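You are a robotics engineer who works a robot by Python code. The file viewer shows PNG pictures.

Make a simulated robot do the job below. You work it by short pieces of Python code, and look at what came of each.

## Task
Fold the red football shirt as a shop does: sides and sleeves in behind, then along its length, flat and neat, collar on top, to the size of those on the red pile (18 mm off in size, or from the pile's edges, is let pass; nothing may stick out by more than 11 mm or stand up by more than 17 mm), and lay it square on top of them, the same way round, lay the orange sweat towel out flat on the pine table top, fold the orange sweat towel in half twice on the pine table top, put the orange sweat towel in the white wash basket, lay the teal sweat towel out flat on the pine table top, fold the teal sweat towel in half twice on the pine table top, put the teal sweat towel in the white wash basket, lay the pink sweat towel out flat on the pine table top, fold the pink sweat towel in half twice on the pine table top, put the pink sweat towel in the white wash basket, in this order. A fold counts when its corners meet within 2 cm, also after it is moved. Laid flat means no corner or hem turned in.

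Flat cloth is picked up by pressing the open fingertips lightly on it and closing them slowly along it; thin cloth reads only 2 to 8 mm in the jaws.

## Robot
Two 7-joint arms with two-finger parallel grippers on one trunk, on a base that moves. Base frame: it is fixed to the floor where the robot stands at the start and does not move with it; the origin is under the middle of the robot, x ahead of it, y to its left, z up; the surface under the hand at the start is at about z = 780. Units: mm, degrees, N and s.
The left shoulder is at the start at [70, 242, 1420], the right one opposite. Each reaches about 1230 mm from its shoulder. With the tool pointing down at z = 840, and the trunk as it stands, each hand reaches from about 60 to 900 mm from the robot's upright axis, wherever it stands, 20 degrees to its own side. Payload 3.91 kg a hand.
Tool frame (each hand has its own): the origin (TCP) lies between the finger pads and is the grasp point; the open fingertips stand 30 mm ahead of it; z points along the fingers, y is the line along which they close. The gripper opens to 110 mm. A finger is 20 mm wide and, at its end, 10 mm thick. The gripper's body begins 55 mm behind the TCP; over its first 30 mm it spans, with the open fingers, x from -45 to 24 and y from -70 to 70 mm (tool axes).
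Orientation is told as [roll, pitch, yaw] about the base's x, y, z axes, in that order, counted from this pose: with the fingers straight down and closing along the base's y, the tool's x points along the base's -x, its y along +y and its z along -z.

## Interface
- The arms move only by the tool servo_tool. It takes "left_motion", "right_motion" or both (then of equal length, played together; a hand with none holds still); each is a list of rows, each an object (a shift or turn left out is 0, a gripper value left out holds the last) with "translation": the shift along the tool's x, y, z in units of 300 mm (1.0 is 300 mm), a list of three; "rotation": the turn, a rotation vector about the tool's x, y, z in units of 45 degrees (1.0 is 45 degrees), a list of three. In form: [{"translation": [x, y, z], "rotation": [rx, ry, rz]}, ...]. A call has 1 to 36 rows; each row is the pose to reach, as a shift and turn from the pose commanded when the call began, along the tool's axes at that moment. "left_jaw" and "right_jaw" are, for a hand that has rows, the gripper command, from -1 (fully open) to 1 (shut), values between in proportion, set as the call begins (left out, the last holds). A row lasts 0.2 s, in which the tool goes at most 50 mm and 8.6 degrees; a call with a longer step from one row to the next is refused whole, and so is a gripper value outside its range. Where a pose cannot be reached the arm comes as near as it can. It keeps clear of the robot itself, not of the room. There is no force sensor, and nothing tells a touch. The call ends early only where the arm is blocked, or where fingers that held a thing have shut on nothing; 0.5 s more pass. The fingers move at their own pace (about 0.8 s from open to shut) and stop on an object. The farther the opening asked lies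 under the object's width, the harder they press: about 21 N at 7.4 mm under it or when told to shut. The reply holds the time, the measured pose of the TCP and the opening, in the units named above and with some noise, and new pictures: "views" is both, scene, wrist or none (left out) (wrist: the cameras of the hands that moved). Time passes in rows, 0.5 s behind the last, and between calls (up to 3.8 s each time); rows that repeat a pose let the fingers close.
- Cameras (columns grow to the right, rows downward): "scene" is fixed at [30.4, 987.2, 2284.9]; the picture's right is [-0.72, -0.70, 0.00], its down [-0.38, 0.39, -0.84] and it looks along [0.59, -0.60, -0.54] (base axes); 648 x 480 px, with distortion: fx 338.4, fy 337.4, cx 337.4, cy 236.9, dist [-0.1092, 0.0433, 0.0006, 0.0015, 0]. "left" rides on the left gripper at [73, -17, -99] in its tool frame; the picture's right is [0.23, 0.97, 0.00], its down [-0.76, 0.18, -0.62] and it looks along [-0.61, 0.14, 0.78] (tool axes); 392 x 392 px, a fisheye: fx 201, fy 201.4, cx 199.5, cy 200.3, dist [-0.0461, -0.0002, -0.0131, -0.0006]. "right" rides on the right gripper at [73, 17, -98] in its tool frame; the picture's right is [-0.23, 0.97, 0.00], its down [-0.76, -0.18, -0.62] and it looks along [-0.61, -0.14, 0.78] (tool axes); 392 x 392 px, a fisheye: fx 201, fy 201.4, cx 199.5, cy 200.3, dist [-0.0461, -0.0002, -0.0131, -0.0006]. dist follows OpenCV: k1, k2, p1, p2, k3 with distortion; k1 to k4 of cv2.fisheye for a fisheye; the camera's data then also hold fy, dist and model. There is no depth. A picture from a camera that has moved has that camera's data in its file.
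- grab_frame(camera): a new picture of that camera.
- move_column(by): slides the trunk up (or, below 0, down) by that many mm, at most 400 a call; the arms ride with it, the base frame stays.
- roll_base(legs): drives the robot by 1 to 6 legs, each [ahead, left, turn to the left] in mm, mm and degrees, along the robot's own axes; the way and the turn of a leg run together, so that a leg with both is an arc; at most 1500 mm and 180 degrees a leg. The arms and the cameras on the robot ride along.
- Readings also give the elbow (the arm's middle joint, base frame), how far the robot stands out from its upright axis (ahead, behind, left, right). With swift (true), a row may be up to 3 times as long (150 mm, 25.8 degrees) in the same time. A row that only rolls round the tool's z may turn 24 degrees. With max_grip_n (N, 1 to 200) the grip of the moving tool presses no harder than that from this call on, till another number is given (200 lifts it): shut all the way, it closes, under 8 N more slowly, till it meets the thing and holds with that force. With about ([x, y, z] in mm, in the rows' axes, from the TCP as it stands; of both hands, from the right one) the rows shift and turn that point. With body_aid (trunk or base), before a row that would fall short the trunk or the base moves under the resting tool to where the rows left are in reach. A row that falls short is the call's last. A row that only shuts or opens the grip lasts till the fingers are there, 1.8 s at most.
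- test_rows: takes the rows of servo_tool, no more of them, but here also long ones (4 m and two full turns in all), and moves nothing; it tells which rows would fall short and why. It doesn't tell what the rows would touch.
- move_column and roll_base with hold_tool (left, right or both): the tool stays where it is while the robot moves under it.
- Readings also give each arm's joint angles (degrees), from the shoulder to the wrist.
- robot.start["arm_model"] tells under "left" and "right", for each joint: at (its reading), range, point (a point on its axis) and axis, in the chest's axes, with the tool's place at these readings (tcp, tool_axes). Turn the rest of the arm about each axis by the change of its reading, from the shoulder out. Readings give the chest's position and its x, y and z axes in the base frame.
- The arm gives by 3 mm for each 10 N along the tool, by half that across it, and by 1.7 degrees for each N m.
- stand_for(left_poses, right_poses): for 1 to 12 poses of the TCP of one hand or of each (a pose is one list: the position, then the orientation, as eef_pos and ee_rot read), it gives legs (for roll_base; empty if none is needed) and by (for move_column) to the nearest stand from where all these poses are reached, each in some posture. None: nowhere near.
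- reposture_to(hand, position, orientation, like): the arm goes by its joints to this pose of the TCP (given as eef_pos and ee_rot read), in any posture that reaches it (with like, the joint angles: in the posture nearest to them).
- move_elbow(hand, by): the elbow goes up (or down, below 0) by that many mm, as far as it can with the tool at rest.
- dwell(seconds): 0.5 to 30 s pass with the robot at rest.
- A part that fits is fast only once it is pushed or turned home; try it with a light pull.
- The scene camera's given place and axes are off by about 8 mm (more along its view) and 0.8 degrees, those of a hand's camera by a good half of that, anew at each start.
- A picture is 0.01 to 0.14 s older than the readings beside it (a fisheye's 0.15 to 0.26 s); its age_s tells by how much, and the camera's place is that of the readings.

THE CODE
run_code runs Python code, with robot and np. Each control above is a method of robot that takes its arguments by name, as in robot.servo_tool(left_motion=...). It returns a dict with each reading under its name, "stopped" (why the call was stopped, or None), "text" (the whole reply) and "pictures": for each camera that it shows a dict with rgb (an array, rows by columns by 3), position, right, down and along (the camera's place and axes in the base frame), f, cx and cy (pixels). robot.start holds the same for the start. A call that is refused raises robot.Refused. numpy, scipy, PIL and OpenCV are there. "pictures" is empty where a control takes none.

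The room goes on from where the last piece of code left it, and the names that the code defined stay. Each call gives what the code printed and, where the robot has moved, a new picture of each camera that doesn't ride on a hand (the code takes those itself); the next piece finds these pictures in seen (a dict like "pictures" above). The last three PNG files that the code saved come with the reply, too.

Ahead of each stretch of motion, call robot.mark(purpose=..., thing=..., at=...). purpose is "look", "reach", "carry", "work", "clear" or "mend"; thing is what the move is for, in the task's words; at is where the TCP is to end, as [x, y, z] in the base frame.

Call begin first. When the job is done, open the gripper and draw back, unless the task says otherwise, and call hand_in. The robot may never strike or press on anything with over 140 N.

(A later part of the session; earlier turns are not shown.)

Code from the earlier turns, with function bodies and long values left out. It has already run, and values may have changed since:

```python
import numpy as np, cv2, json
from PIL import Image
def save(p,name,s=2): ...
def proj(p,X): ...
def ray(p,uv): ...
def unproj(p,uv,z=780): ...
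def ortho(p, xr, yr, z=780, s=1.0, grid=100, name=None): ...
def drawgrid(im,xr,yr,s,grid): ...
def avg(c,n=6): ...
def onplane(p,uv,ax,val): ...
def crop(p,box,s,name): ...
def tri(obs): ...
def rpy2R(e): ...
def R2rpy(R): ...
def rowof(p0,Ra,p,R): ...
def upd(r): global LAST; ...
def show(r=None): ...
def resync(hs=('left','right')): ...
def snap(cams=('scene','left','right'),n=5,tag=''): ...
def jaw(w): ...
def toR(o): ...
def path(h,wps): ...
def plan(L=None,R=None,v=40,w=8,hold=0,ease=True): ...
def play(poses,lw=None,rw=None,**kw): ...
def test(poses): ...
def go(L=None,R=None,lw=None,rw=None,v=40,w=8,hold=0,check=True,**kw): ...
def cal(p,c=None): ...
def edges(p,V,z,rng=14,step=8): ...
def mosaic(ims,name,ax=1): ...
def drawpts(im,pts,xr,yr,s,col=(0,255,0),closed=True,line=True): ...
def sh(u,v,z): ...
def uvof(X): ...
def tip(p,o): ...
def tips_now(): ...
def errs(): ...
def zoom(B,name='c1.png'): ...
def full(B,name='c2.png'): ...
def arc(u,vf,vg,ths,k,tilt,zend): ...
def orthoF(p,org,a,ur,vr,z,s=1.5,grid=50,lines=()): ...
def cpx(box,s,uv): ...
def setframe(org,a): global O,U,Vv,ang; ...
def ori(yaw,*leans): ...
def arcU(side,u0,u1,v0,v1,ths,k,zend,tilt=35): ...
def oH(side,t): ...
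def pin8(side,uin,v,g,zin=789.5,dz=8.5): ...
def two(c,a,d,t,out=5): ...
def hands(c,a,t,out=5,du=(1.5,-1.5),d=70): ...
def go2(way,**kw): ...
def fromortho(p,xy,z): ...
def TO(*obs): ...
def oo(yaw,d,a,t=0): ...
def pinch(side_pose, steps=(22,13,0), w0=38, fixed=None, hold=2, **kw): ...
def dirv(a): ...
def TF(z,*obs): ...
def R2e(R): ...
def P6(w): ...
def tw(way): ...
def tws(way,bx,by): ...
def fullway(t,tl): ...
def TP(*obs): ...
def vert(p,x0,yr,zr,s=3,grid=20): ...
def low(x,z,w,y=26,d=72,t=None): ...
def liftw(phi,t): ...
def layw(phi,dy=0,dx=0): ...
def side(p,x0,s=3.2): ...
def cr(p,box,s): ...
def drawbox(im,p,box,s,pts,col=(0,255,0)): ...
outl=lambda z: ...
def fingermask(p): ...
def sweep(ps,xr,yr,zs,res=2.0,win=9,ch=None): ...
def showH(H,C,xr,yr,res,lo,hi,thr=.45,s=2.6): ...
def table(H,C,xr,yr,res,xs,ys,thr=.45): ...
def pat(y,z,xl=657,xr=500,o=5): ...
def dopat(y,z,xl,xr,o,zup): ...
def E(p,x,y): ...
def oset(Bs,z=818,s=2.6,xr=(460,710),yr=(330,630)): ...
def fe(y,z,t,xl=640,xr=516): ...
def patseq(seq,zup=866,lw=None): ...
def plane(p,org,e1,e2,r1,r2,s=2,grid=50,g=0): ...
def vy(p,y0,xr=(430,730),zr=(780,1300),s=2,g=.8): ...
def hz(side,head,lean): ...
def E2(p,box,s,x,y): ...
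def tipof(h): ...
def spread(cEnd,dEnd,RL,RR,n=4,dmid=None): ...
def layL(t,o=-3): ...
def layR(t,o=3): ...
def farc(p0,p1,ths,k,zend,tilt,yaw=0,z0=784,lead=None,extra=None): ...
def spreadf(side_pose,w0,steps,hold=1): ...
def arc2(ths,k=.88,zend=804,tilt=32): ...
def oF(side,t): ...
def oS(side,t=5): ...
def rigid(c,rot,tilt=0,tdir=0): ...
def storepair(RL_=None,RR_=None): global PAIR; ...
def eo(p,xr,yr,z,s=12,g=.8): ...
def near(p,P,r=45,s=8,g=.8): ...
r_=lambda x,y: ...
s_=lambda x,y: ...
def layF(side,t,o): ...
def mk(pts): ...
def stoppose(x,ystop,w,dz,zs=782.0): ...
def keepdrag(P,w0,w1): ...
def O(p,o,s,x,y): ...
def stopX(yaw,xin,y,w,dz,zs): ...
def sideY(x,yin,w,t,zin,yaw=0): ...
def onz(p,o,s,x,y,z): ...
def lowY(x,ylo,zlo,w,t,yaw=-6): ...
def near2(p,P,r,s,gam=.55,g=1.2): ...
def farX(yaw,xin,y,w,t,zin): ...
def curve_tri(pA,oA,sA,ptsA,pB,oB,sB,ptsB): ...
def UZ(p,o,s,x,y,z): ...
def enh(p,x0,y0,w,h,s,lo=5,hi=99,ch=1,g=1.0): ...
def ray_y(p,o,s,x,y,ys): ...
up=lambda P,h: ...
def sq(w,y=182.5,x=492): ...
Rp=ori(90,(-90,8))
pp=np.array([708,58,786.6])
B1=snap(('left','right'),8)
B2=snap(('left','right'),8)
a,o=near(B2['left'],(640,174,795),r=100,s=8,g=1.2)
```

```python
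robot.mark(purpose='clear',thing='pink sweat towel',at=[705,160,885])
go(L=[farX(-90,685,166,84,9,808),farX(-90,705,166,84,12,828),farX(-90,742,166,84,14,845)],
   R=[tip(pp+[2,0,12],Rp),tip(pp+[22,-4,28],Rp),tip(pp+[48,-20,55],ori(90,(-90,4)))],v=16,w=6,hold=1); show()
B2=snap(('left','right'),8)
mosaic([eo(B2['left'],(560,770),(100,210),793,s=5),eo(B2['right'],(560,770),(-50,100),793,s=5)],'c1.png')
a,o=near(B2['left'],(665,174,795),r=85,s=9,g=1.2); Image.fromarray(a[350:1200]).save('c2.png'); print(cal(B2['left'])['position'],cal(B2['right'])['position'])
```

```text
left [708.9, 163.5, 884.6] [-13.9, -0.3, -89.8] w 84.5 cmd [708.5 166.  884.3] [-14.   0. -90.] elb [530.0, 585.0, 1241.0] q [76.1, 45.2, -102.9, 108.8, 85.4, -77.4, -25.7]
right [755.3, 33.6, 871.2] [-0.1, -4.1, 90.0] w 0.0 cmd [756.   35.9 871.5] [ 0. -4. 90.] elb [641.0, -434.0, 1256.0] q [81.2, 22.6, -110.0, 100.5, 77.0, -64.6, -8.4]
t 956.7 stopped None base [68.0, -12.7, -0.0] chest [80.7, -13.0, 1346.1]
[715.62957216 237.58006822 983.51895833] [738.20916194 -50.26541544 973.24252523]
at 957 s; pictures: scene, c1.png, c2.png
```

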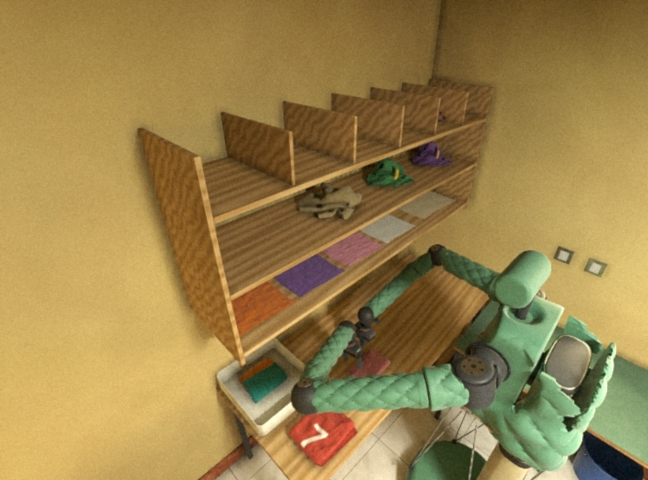

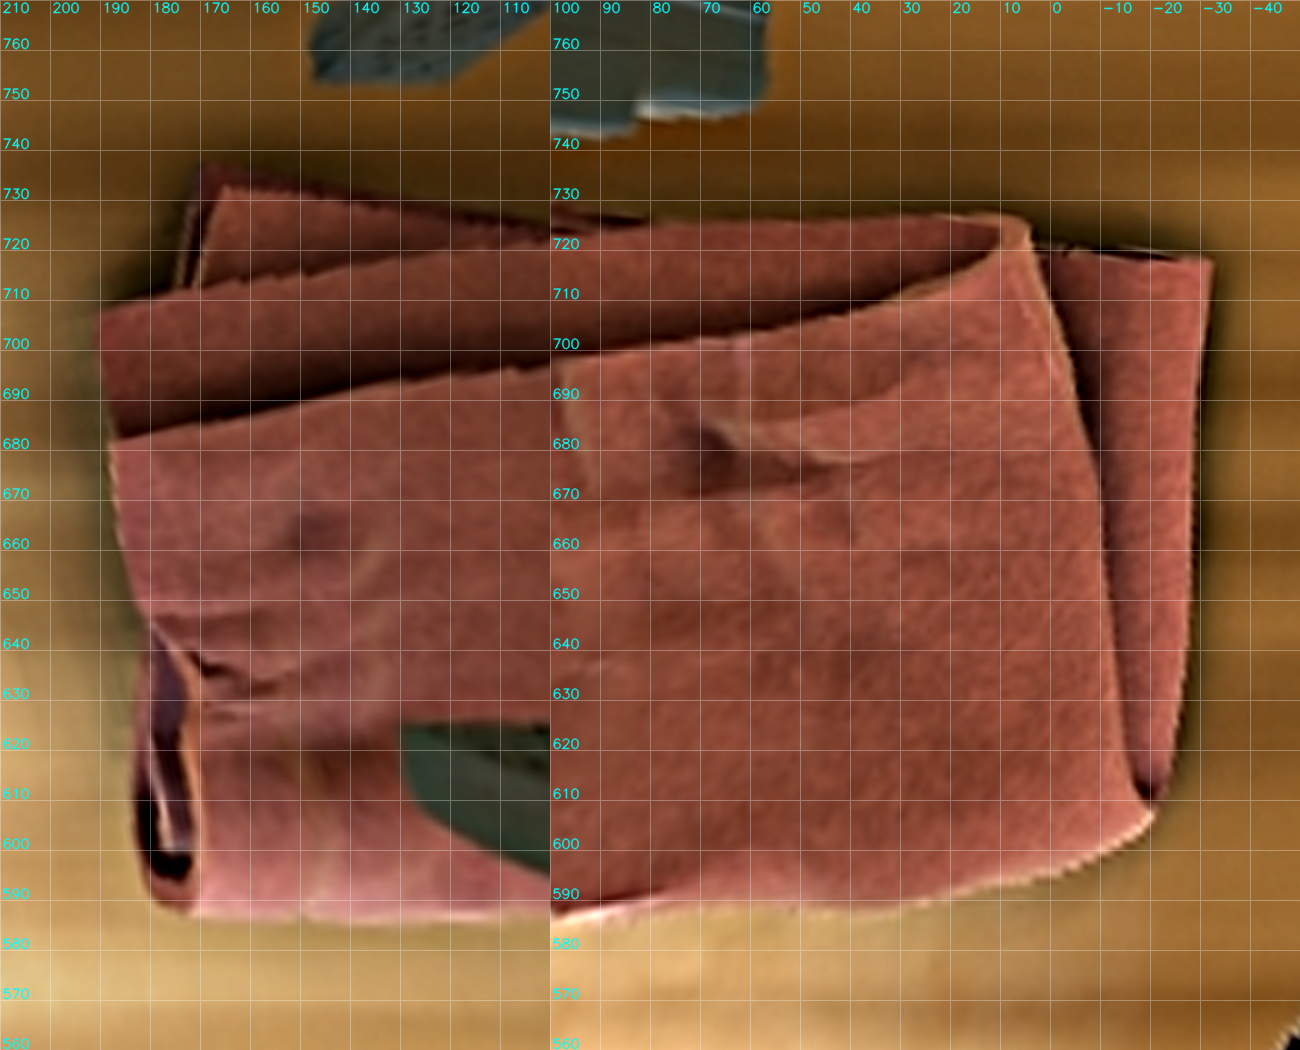

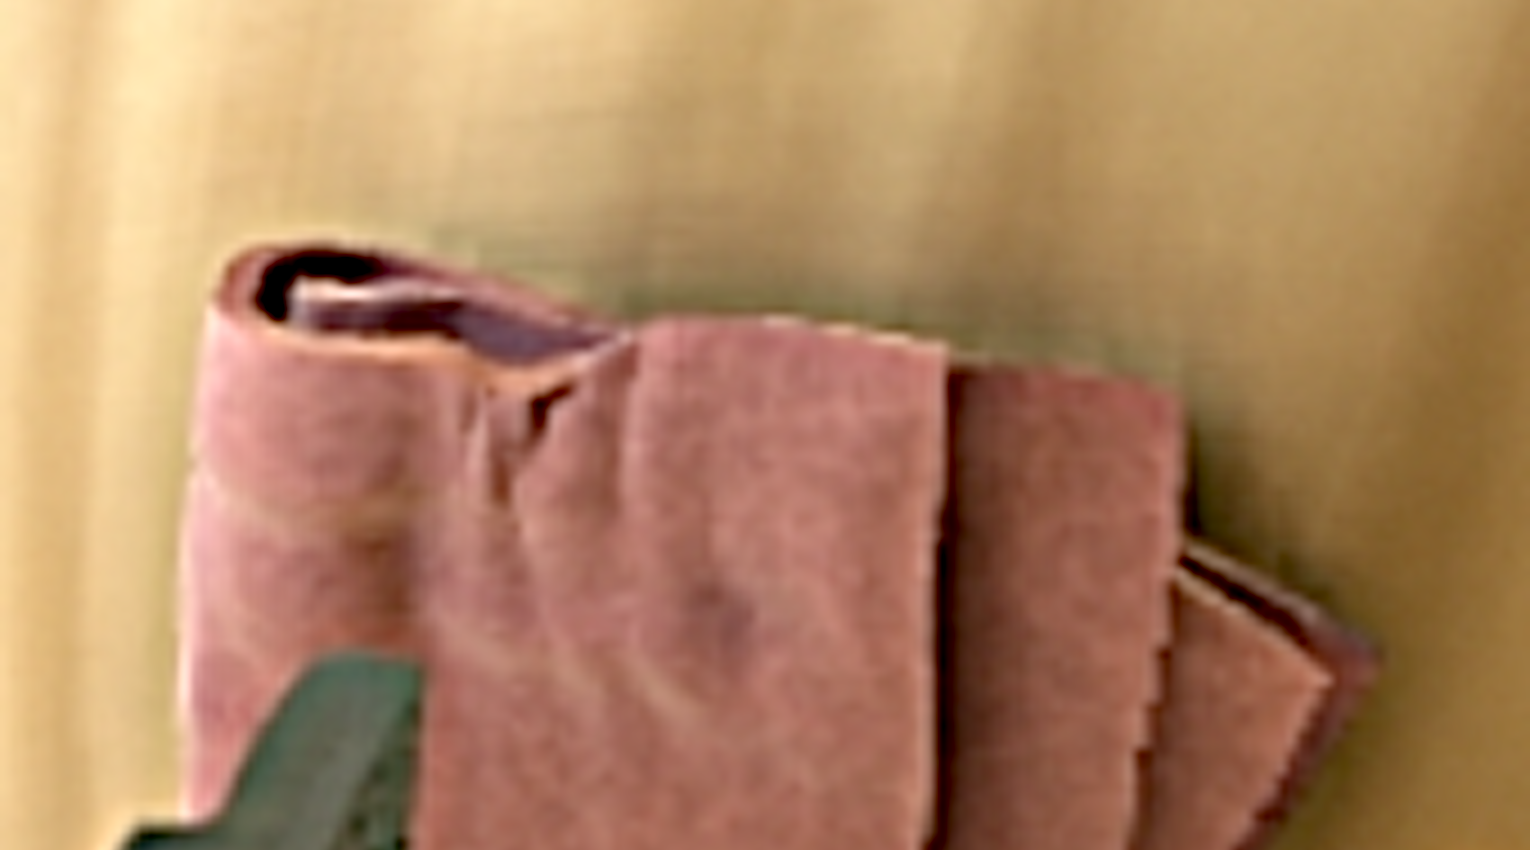

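```python
B=snap(('left','right','scene'),14); full(B,'c3.png')
a,oa=near(B['left'],(705,178,792),r=42,s=10,g=1.2); b,ob=near(B['right'],(705,178,792),r=28,s=15,g=1.2); mosaic([a,b],'c1.png'); print(oa,ob)
a,oc=near(B['left'],(715,-10,800),r=28,s=15,g=1.2); b,od=near(B['right'],(715,-10,800),r=42,s=10,g=1.2); mosaic([a,b],'c2.png'); print(oc,od)
```

```text
(179, 92) (226, 198)
(162, 228) (192, 51)
at 957 s; pictures: c3.png, c1.png, c2.png
```

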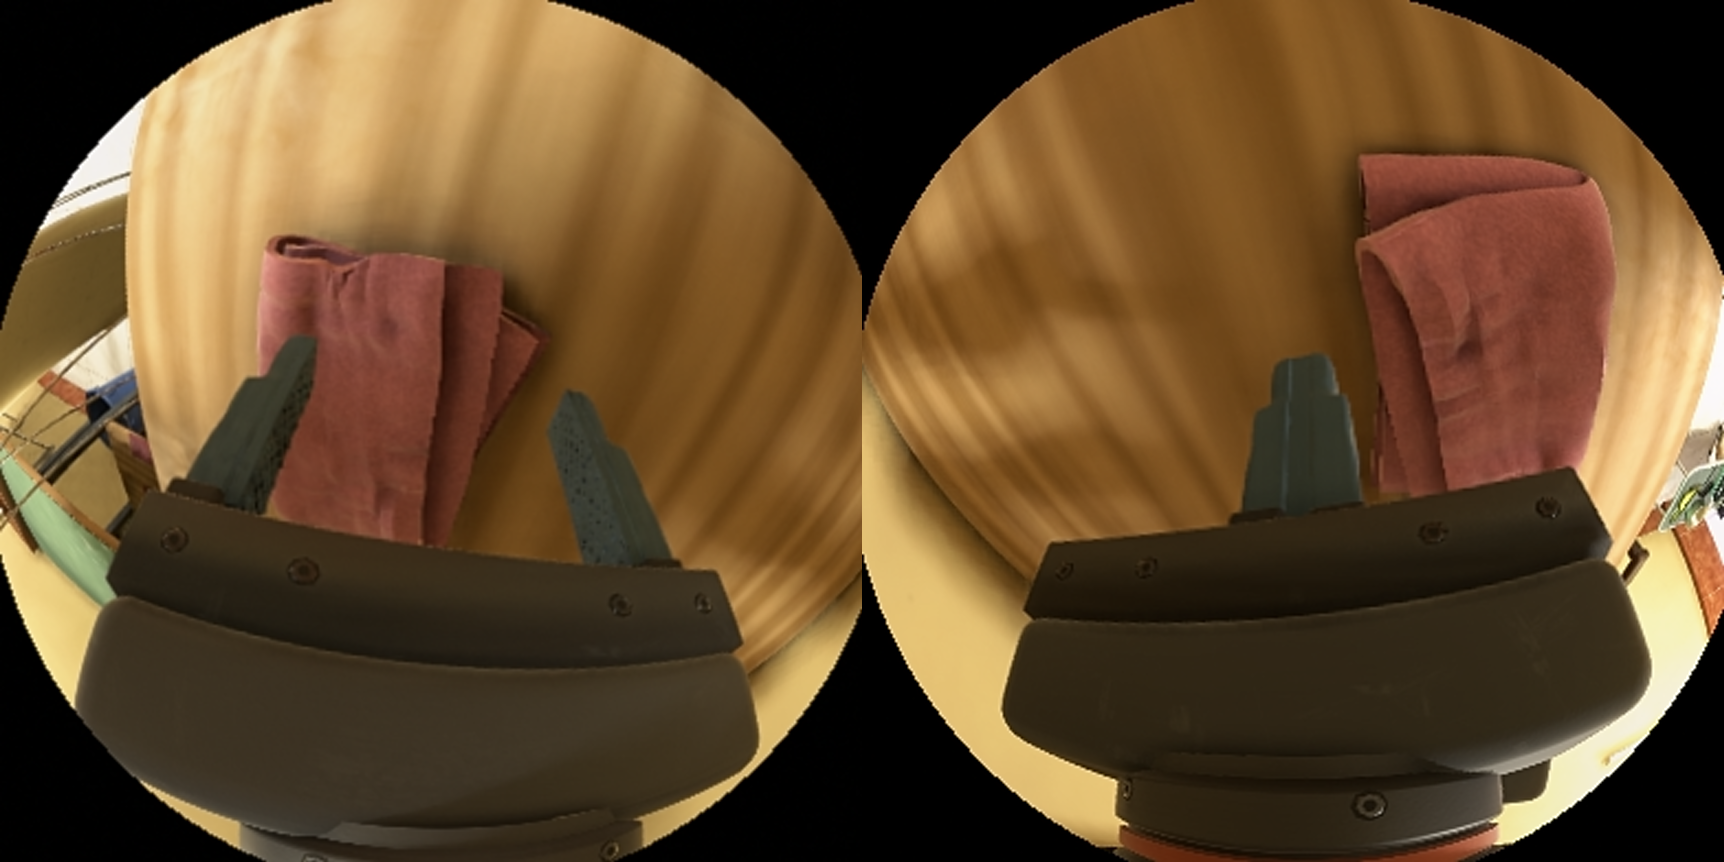

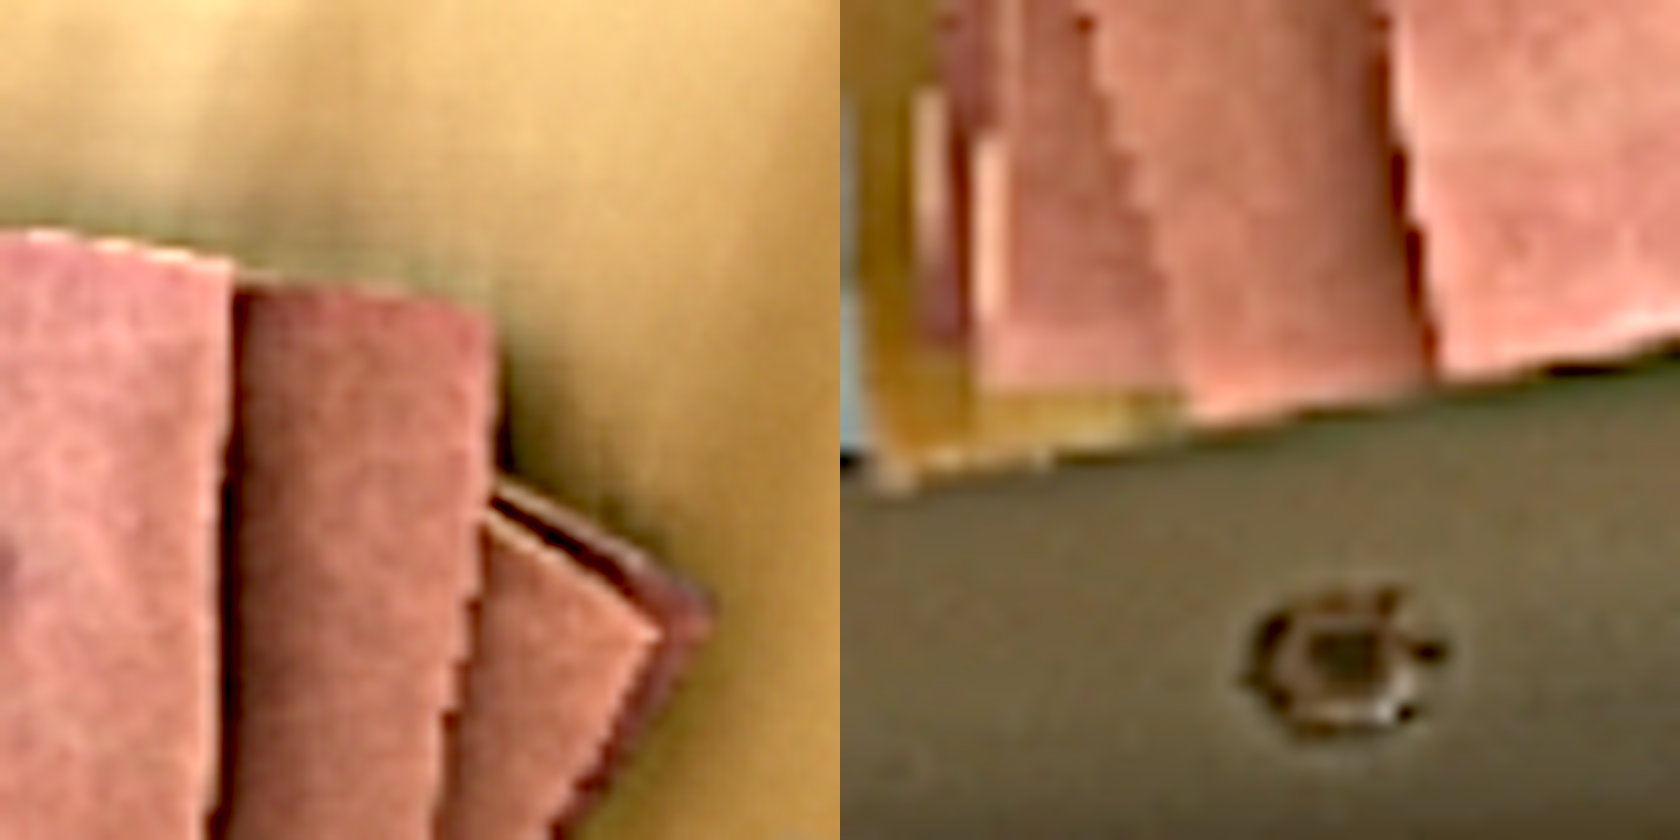

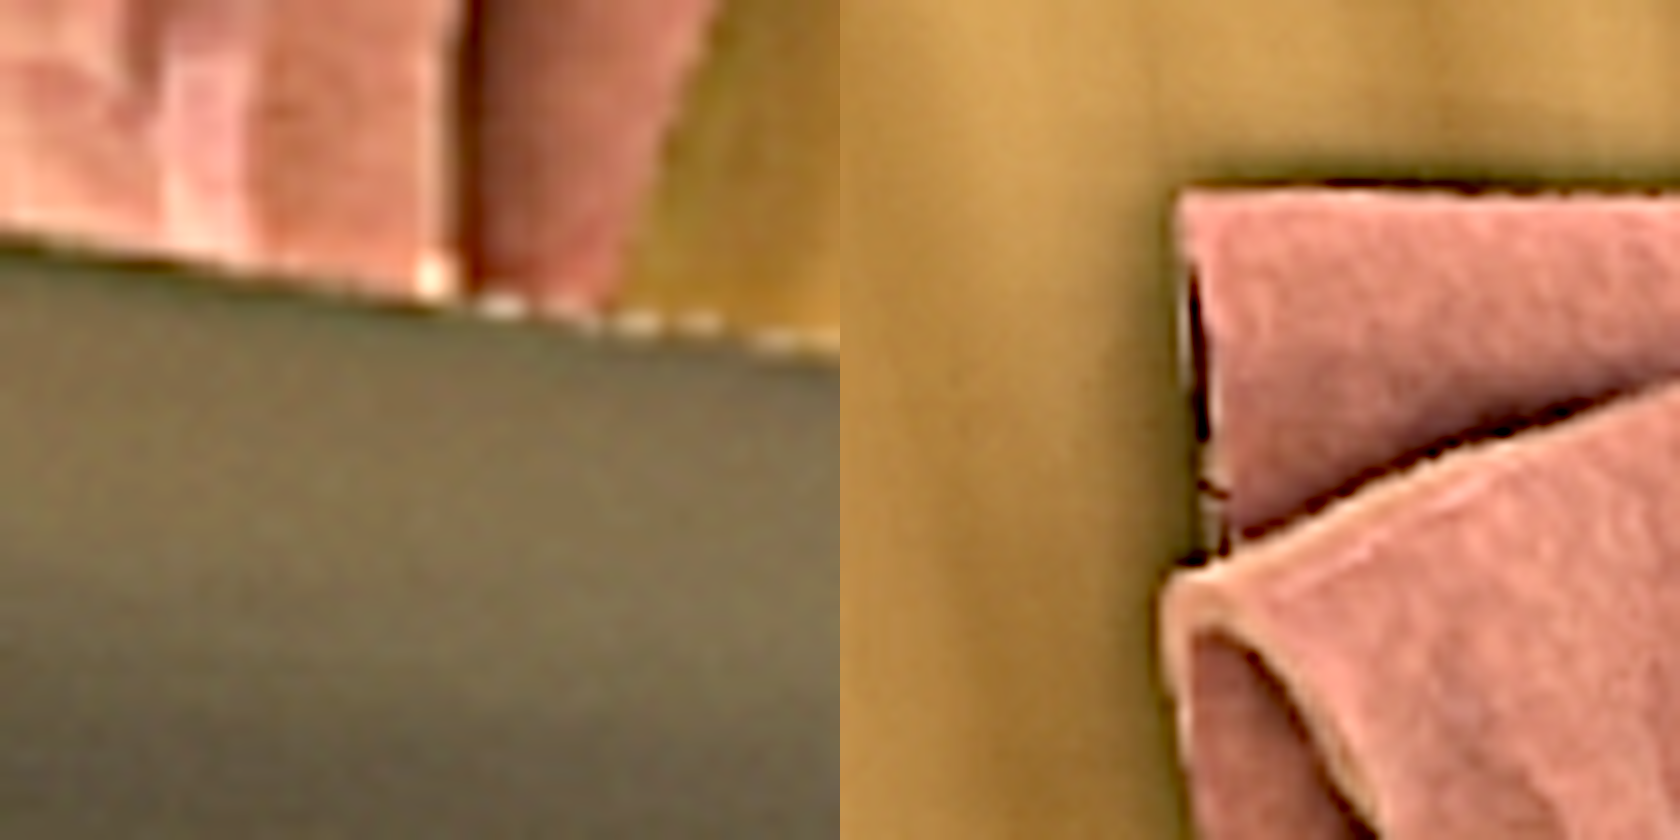

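```python
print('E2',TP(O(B['left'],oa,10,658,632),O(B['right'],ob,15,137,388)))
print('E1',TP(O(B['left'],oa,10,712,620),O(B['right'],ob,15,80,350)))
Bq=B; oq=(oa,ob,oc,od)
robot.mark(purpose='mend',thing='pink sweat towel: square the second fold',at=[699,190,815])
go(L=[tip((704,178,850),ori(-45,(90,8))),tip((699,183,826),ori(8,(98,22)))],R=[tip((730,20,852),ori(50)),tip((705,7,838),ori(10))],lw=24,rw=28,v=35,w=8.4); show()
B=snap(('left','right'),10); full(B,'c3.png')
a,oa=near(B['left'],(705,178,792),r=50,s=8,g=1.2); b,ob=near(B['right'],(715,-5,800),r=50,s=8,g=1.2); mosaic([a,b],'c1.png'); print(oa,ob)
mosaic([eo(B['left'],(640,760),(130,220),790,s=6),eo(B['right'],(640,760),(-50,50),800,s=6)],'c2.png'); print(cal(B['left'])['position'],cal(B['right'])['position'])
```

```text
E2 (array([733.4, 164.7, 791.4]), np.float64(0.5))
E1 (array([738.5, 165.6, 784.9]), np.float64(0.1))
left [697.4, 191.3, 854.1] [-21.9, -0.1, 7.8] w 23.8 cmd [697.4 194.1 853.8] [-22.   0.   8.] elb [426.0, 661.0, 1199.0] q [63.3, 57.1, -93.8, 114.7, 73.6, -52.4, 65.7]
right [704.9, 4.0, 867.3] [0.1, -0.2, 9.9] w 28.1 cmd [705.   7. 868.] [ 0.  0. 10.] elb [620.0, -468.0, 1220.0] q [76.4, 26.6, -106.0, 107.3, 70.4, -72.9, 75.5]
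t 960.0 stopped None base [68.0, -12.7, -0.0] chest [79.2, -12.5, 1346.5]
(159, 112) (142, 110)
[621.67526605 201.6635911  951.26567026] [625.83892636   6.80910741 974.8812219 ]
at 960 s; pictures: scene, c3.png, c1.png, c2.png
```

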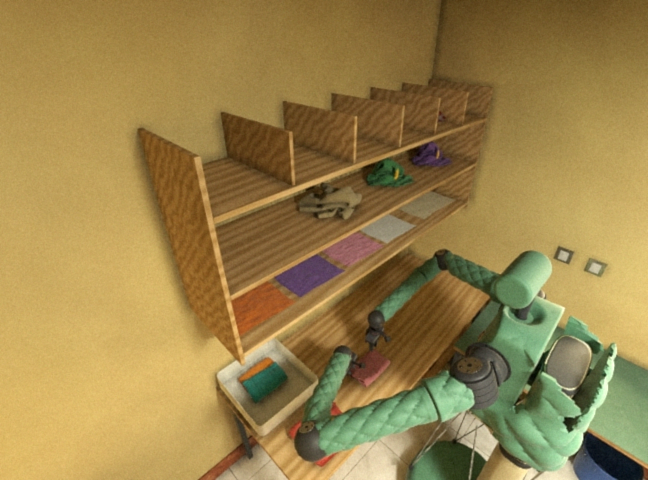

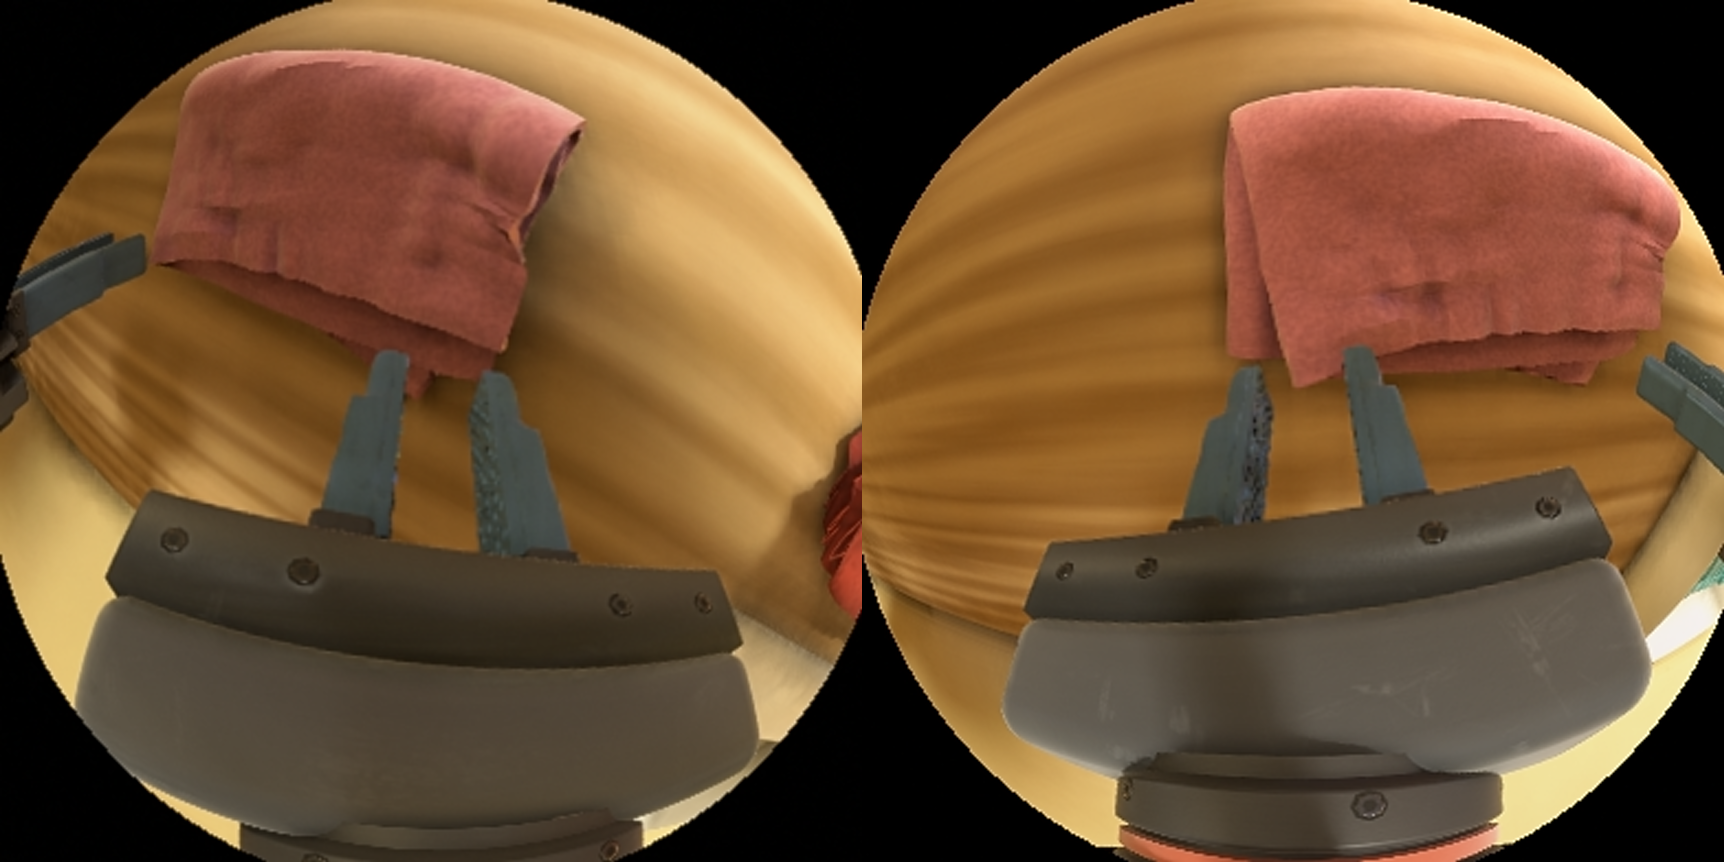

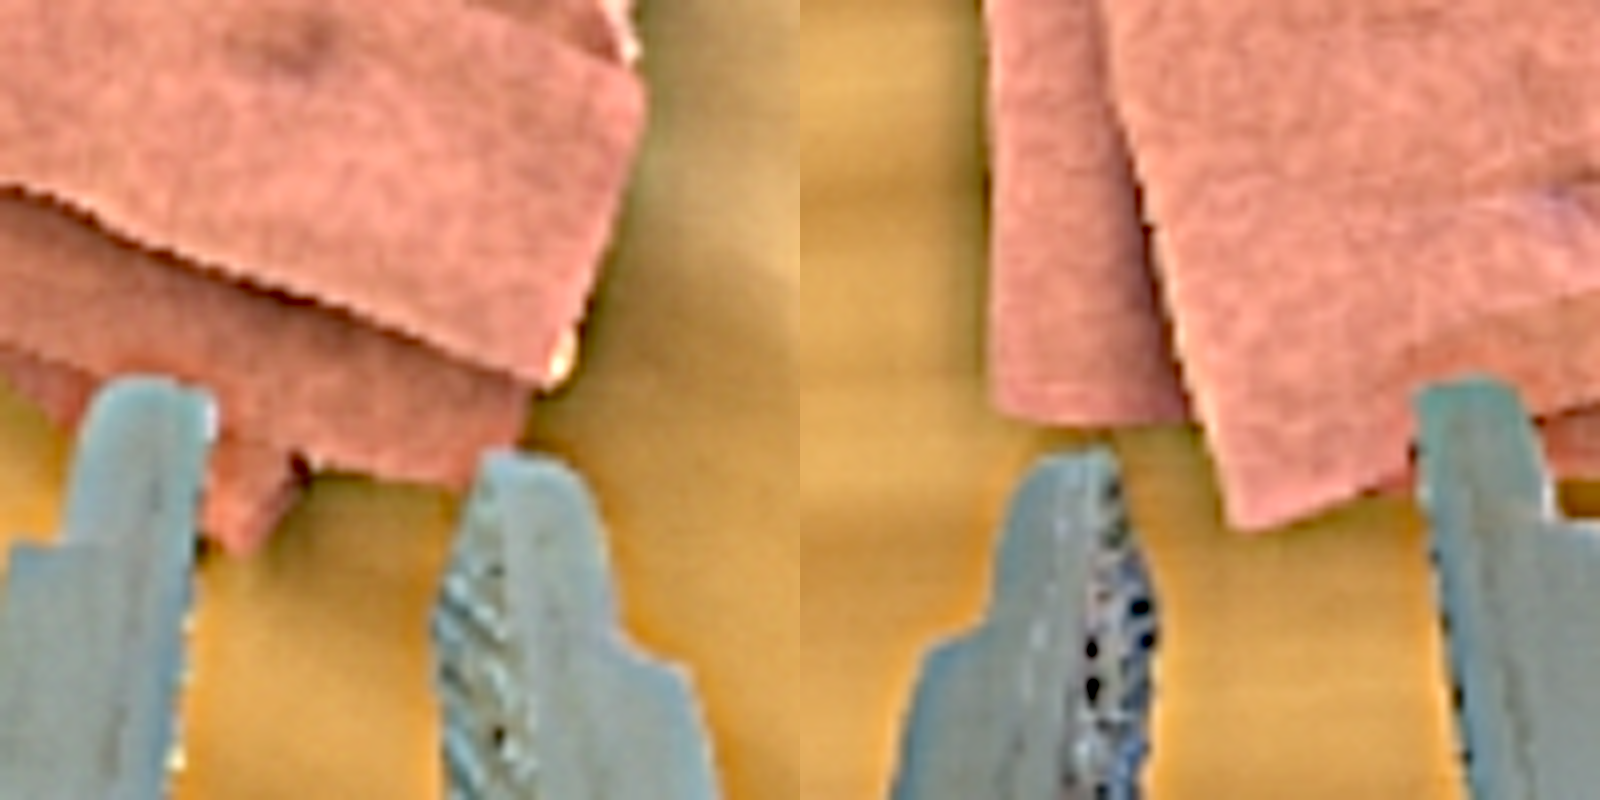

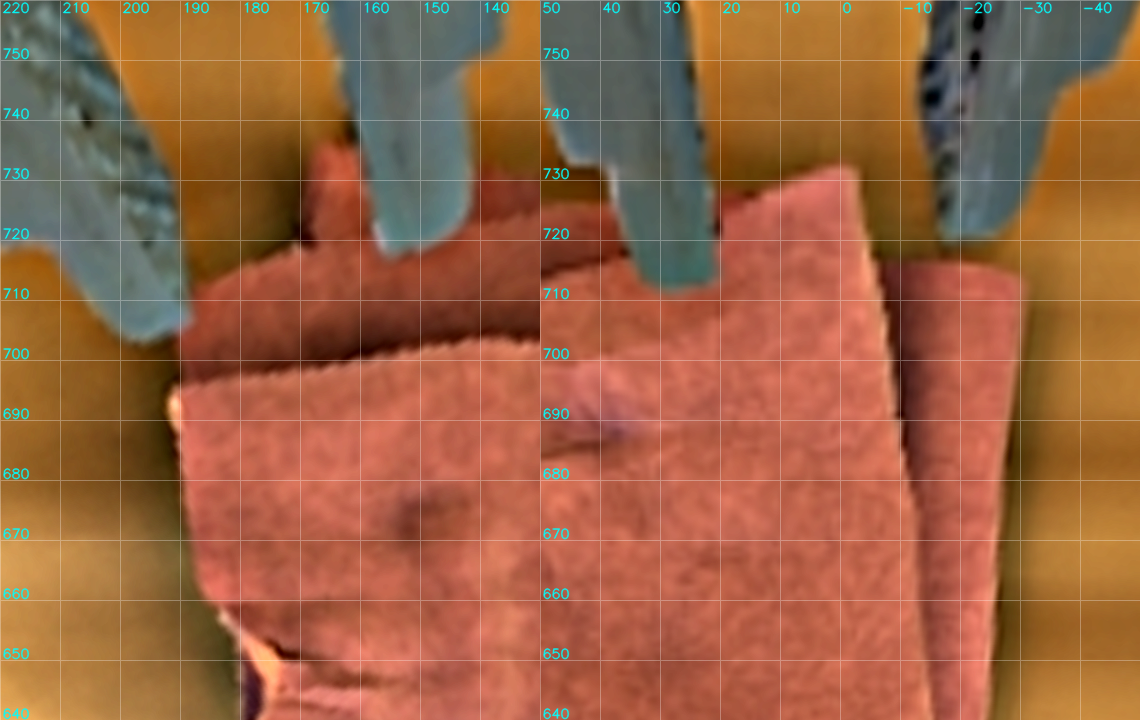

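```python
print('E4',TP(O(B['left'],oa,8,548,385),O(Bq['left'],oq[0],10,232,262)))
print('E3',TP(O(B['left'],oa,8,495,487),O(Bq['left'],oq[0],10,492,315)))
print('E2',TP(O(B['left'],oa,8,240,555),O(Bq['left'],oq[0],10,658,632)))
print('cross3',UZ(B['left'],oa,8,305,460,794),UZ(Bq['left'],oq[0],10,485,505,794))
print('RT',TP(O(B['right'],ob,8,440,528),O(Bq['right'],oq[3],10,330,580)))
print('RB',TP(O(B['right'],ob,8,195,405),O(Bq['right'],oq[3],10,340,192)))
curve_tri(B['right'],ob,8,[(410,440),(385,350),(350,220),(320,100)],Bq['right'],oq[3],10,[(335,572),(420,545),(520,495),(620,450),(720,418),(830,385)])
print('edge3'); curve_tri(B['left'],oa,8,[(420,478),(330,463),(230,432),(20,350)],Bq['left'],oq[0],10,[(492,315),(492,420),(482,520),(465,620),(445,720),(435,830)])
print('edge4'); curve_tri(B['left'],oa,8,[(450,360),(350,325),(250,290),(100,228)],Bq['left'],oq[0],10,[(232,262),(230,380),(222,500),(218,620),(215,740),(205,835)])
```

```text
E4 (array([685.1, 192.8, 811.9]), np.float64(0.7))
E3 (array([707.4, 191.3, 794.2]), np.float64(0.2))
E2 (array([732.4, 166.9, 795.3]), np.float64(0.8))
cross3 [716.73749389 170.1906278  794.        ] [712.28975887 172.32551871 794.        ]
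RT (array([ 7.265e+02, -7.000e-01,  8.098e+02]), np.float64(0.3))
RB (array([717.5, -32.5, 790.9]), np.float64(0.1))
(410, 440) [464. 523.] (array([714.5,  -3.8, 809.3]), np.float64(0.2))
(385, 350) [574. 471.] (array([704. ,  -6.3, 806.3]), np.float64(0.1))
(350, 220) [727. 416.] (array([688.8,  -9.3, 803.2]), np.float64(0.1))
(320, 100) [830. 385.] (array([676.3, -11.3, 797.5]), np.float64(1.1))
edge3
(420, 478) [492. 404.] (array([710. , 183.4, 796.4]), np.float64(0.0))
(330, 463) [483. 506.] (array([712.3, 173.9, 799.2]), np.float64(0.0))
(230, 432) [464. 625.] (array([714.1, 162.3, 801. ]), np.float64(0.2))
(20, 350) [435. 830.] (array([718.3, 136.1, 799. ]), np.float64(2.1))
edge4
(450, 360) [230. 372.] (array([687.5, 183.2, 812.7]), np.float64(0.3))
(350, 325) [223. 484.] (array([689.5, 172.7, 812.6]), np.float64(0.1))
(250, 290) [219. 596.] (array([691.6, 161.7, 811.9]), np.float64(0.1))
(100, 228) [213. 763.] (array([694.9, 142.8, 808.6]), np.float64(0.2))
at 960 s; pictures: none, as the robot has not moved
```

```python
def sideR(x,yin,w,t,zin,yaw=0):
    """inner (+y) finger's inner face at yin with its inner edge at zin; wrist leans t toward -y"""
    R=ori(yaw,(-90+yaw,t)); ax=R[:,1]*np.sign(R[1,1])
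    return tip(np.array([x,yin,zin])-ax*w/2,R)
SL=lambda w,x=703,y=174,z=797,t=26,yaw=8: sideY(x,y,w,t,z,yaw)
SR=lambda w,x=708,y=17,z=802.5,t=14,yaw=12: sideR(x,y,w,t,z,yaw)
go(L=[up(SL(28),18),SL(28)],R=[up(SR(27),18),SR(27)],lw=28,rw=27,v=16,w=7)
B0=snap(('left','right'),5)
go(L=[SL(15)],R=[SR(16)],lw=15,rw=16,v=10,check=False)
go(L=[SL(5)],R=[SR(7)],lw=0,rw=0,v=10,hold=1,check=False); show()
B=snap(('left','right'),8)
mosaic([np.concatenate([near(b['left'],(700,178,795),r=50,s=7,g=1.2)[0],near(b['right'],(708,5,800),r=50,s=7,g=1.2)[0]],1) for b in(B0,B)],'c1.png',0)
```

```text
left [701.6, 186.8, 823.0] [-25.9, 0.2, 8.0] w 2.7 cmd [700.9 189.2 822.9] [-26.   0.   8.] elb [423.0, 656.0, 1180.0] q [60.0, 56.3, -93.1, 111.6, 75.3, -47.1, 61.9]
right [710.2, 4.1, 830.4] [14.0, 0.2, 12.1] w 5.9 cmd [710.2   6.6 830.8] [14.  0. 12.] elb [591.0, -502.0, 1180.0] q [70.8, 30.5, -103.0, 104.7, 73.1, -60.1, 65.0]
t 963.4 stopped None base [68.0, -12.7, -0.0] chest [79.1, -12.9, 1346.7]
at 963 s; pictures: scene, c1.png
```

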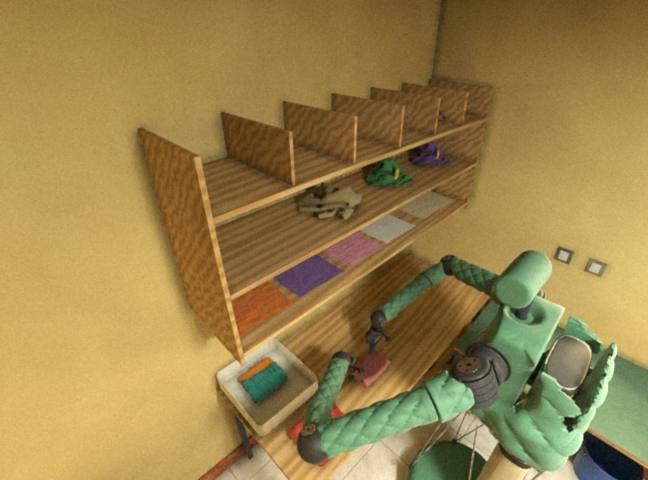

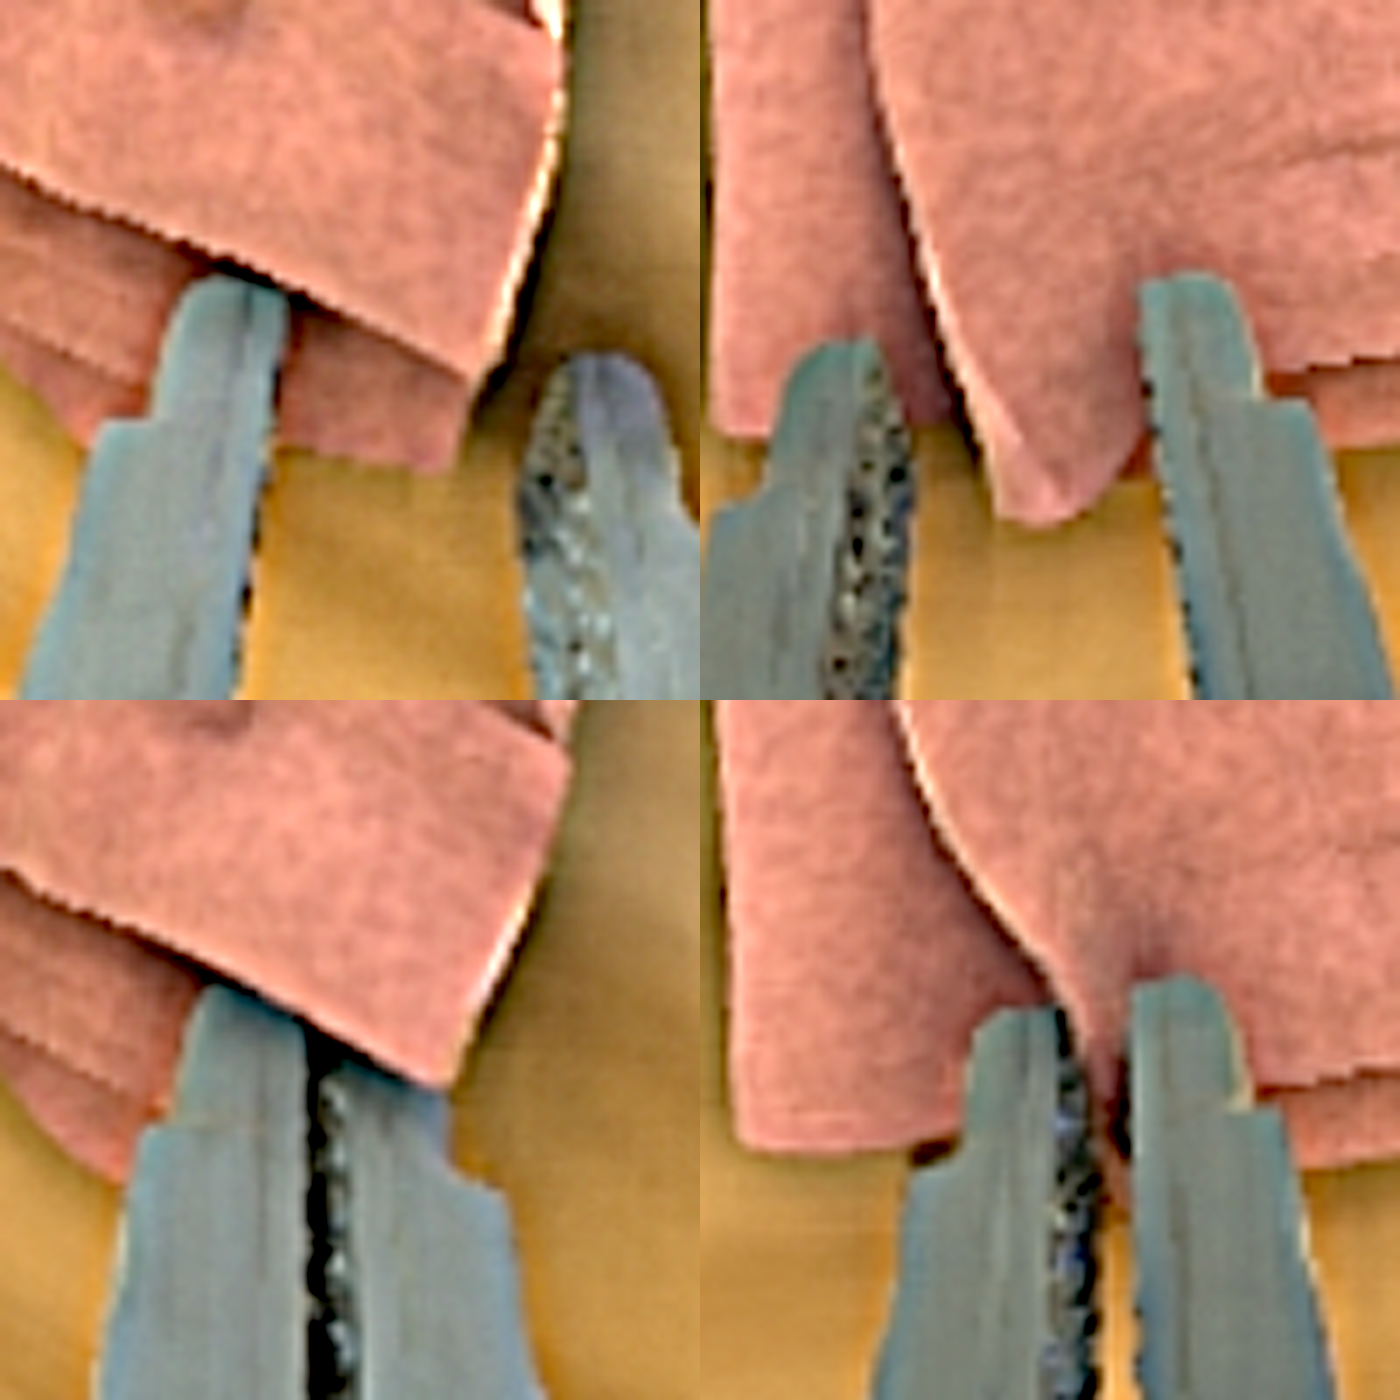

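```python
go(L=[SL(5,708,170,811,22,5),SL(5,724,157,818,18,-2),SL(5,732,151,808,14,-6)],
   R=[SR(7,708,11,815,14,9),SR(7,706,-3,820,12,1),SR(7,706,-9,811,10,-4)],v=10,w=5,hold=1); show()
B=snap(('left','right'),8); full(B,'c3.png')
mosaic([eo(B['left'],(570,770),(80,220),793,s=5),eo(B['right'],(570,770),(-60,80),793,s=5)],'c2.png'); print(cal(B['left'])['position'],cal(B['right'])['position'])
```

```text
left [733.6, 158.5, 837.2] [-14.1, -0.3, -5.7] w 2.7 cmd [733.  160.6 836.5] [-14.   0.  -6.] elb [487.0, 611.0, 1192.0] q [66.8, 49.0, -96.5, 108.1, 74.9, -60.5, 54.6]
right [705.4, -20.4, 839.6] [10.2, 0.1, -3.9] w 5.7 cmd [705.4 -17.6 839.9] [10.  0. -4.] elb [583.0, -519.0, 1185.0] q [71.1, 32.6, -102.8, 108.2, 67.5, -63.7, 84.4]
t 965.5 stopped None base [68.0, -12.7, -0.0] chest [79.4, -13.6, 1345.7]
[660.69461018 172.95752344 936.11916522] [628.59002316 -18.19991356 948.8408339 ]
at 965 s; pictures: scene, c3.png, c2.png
```

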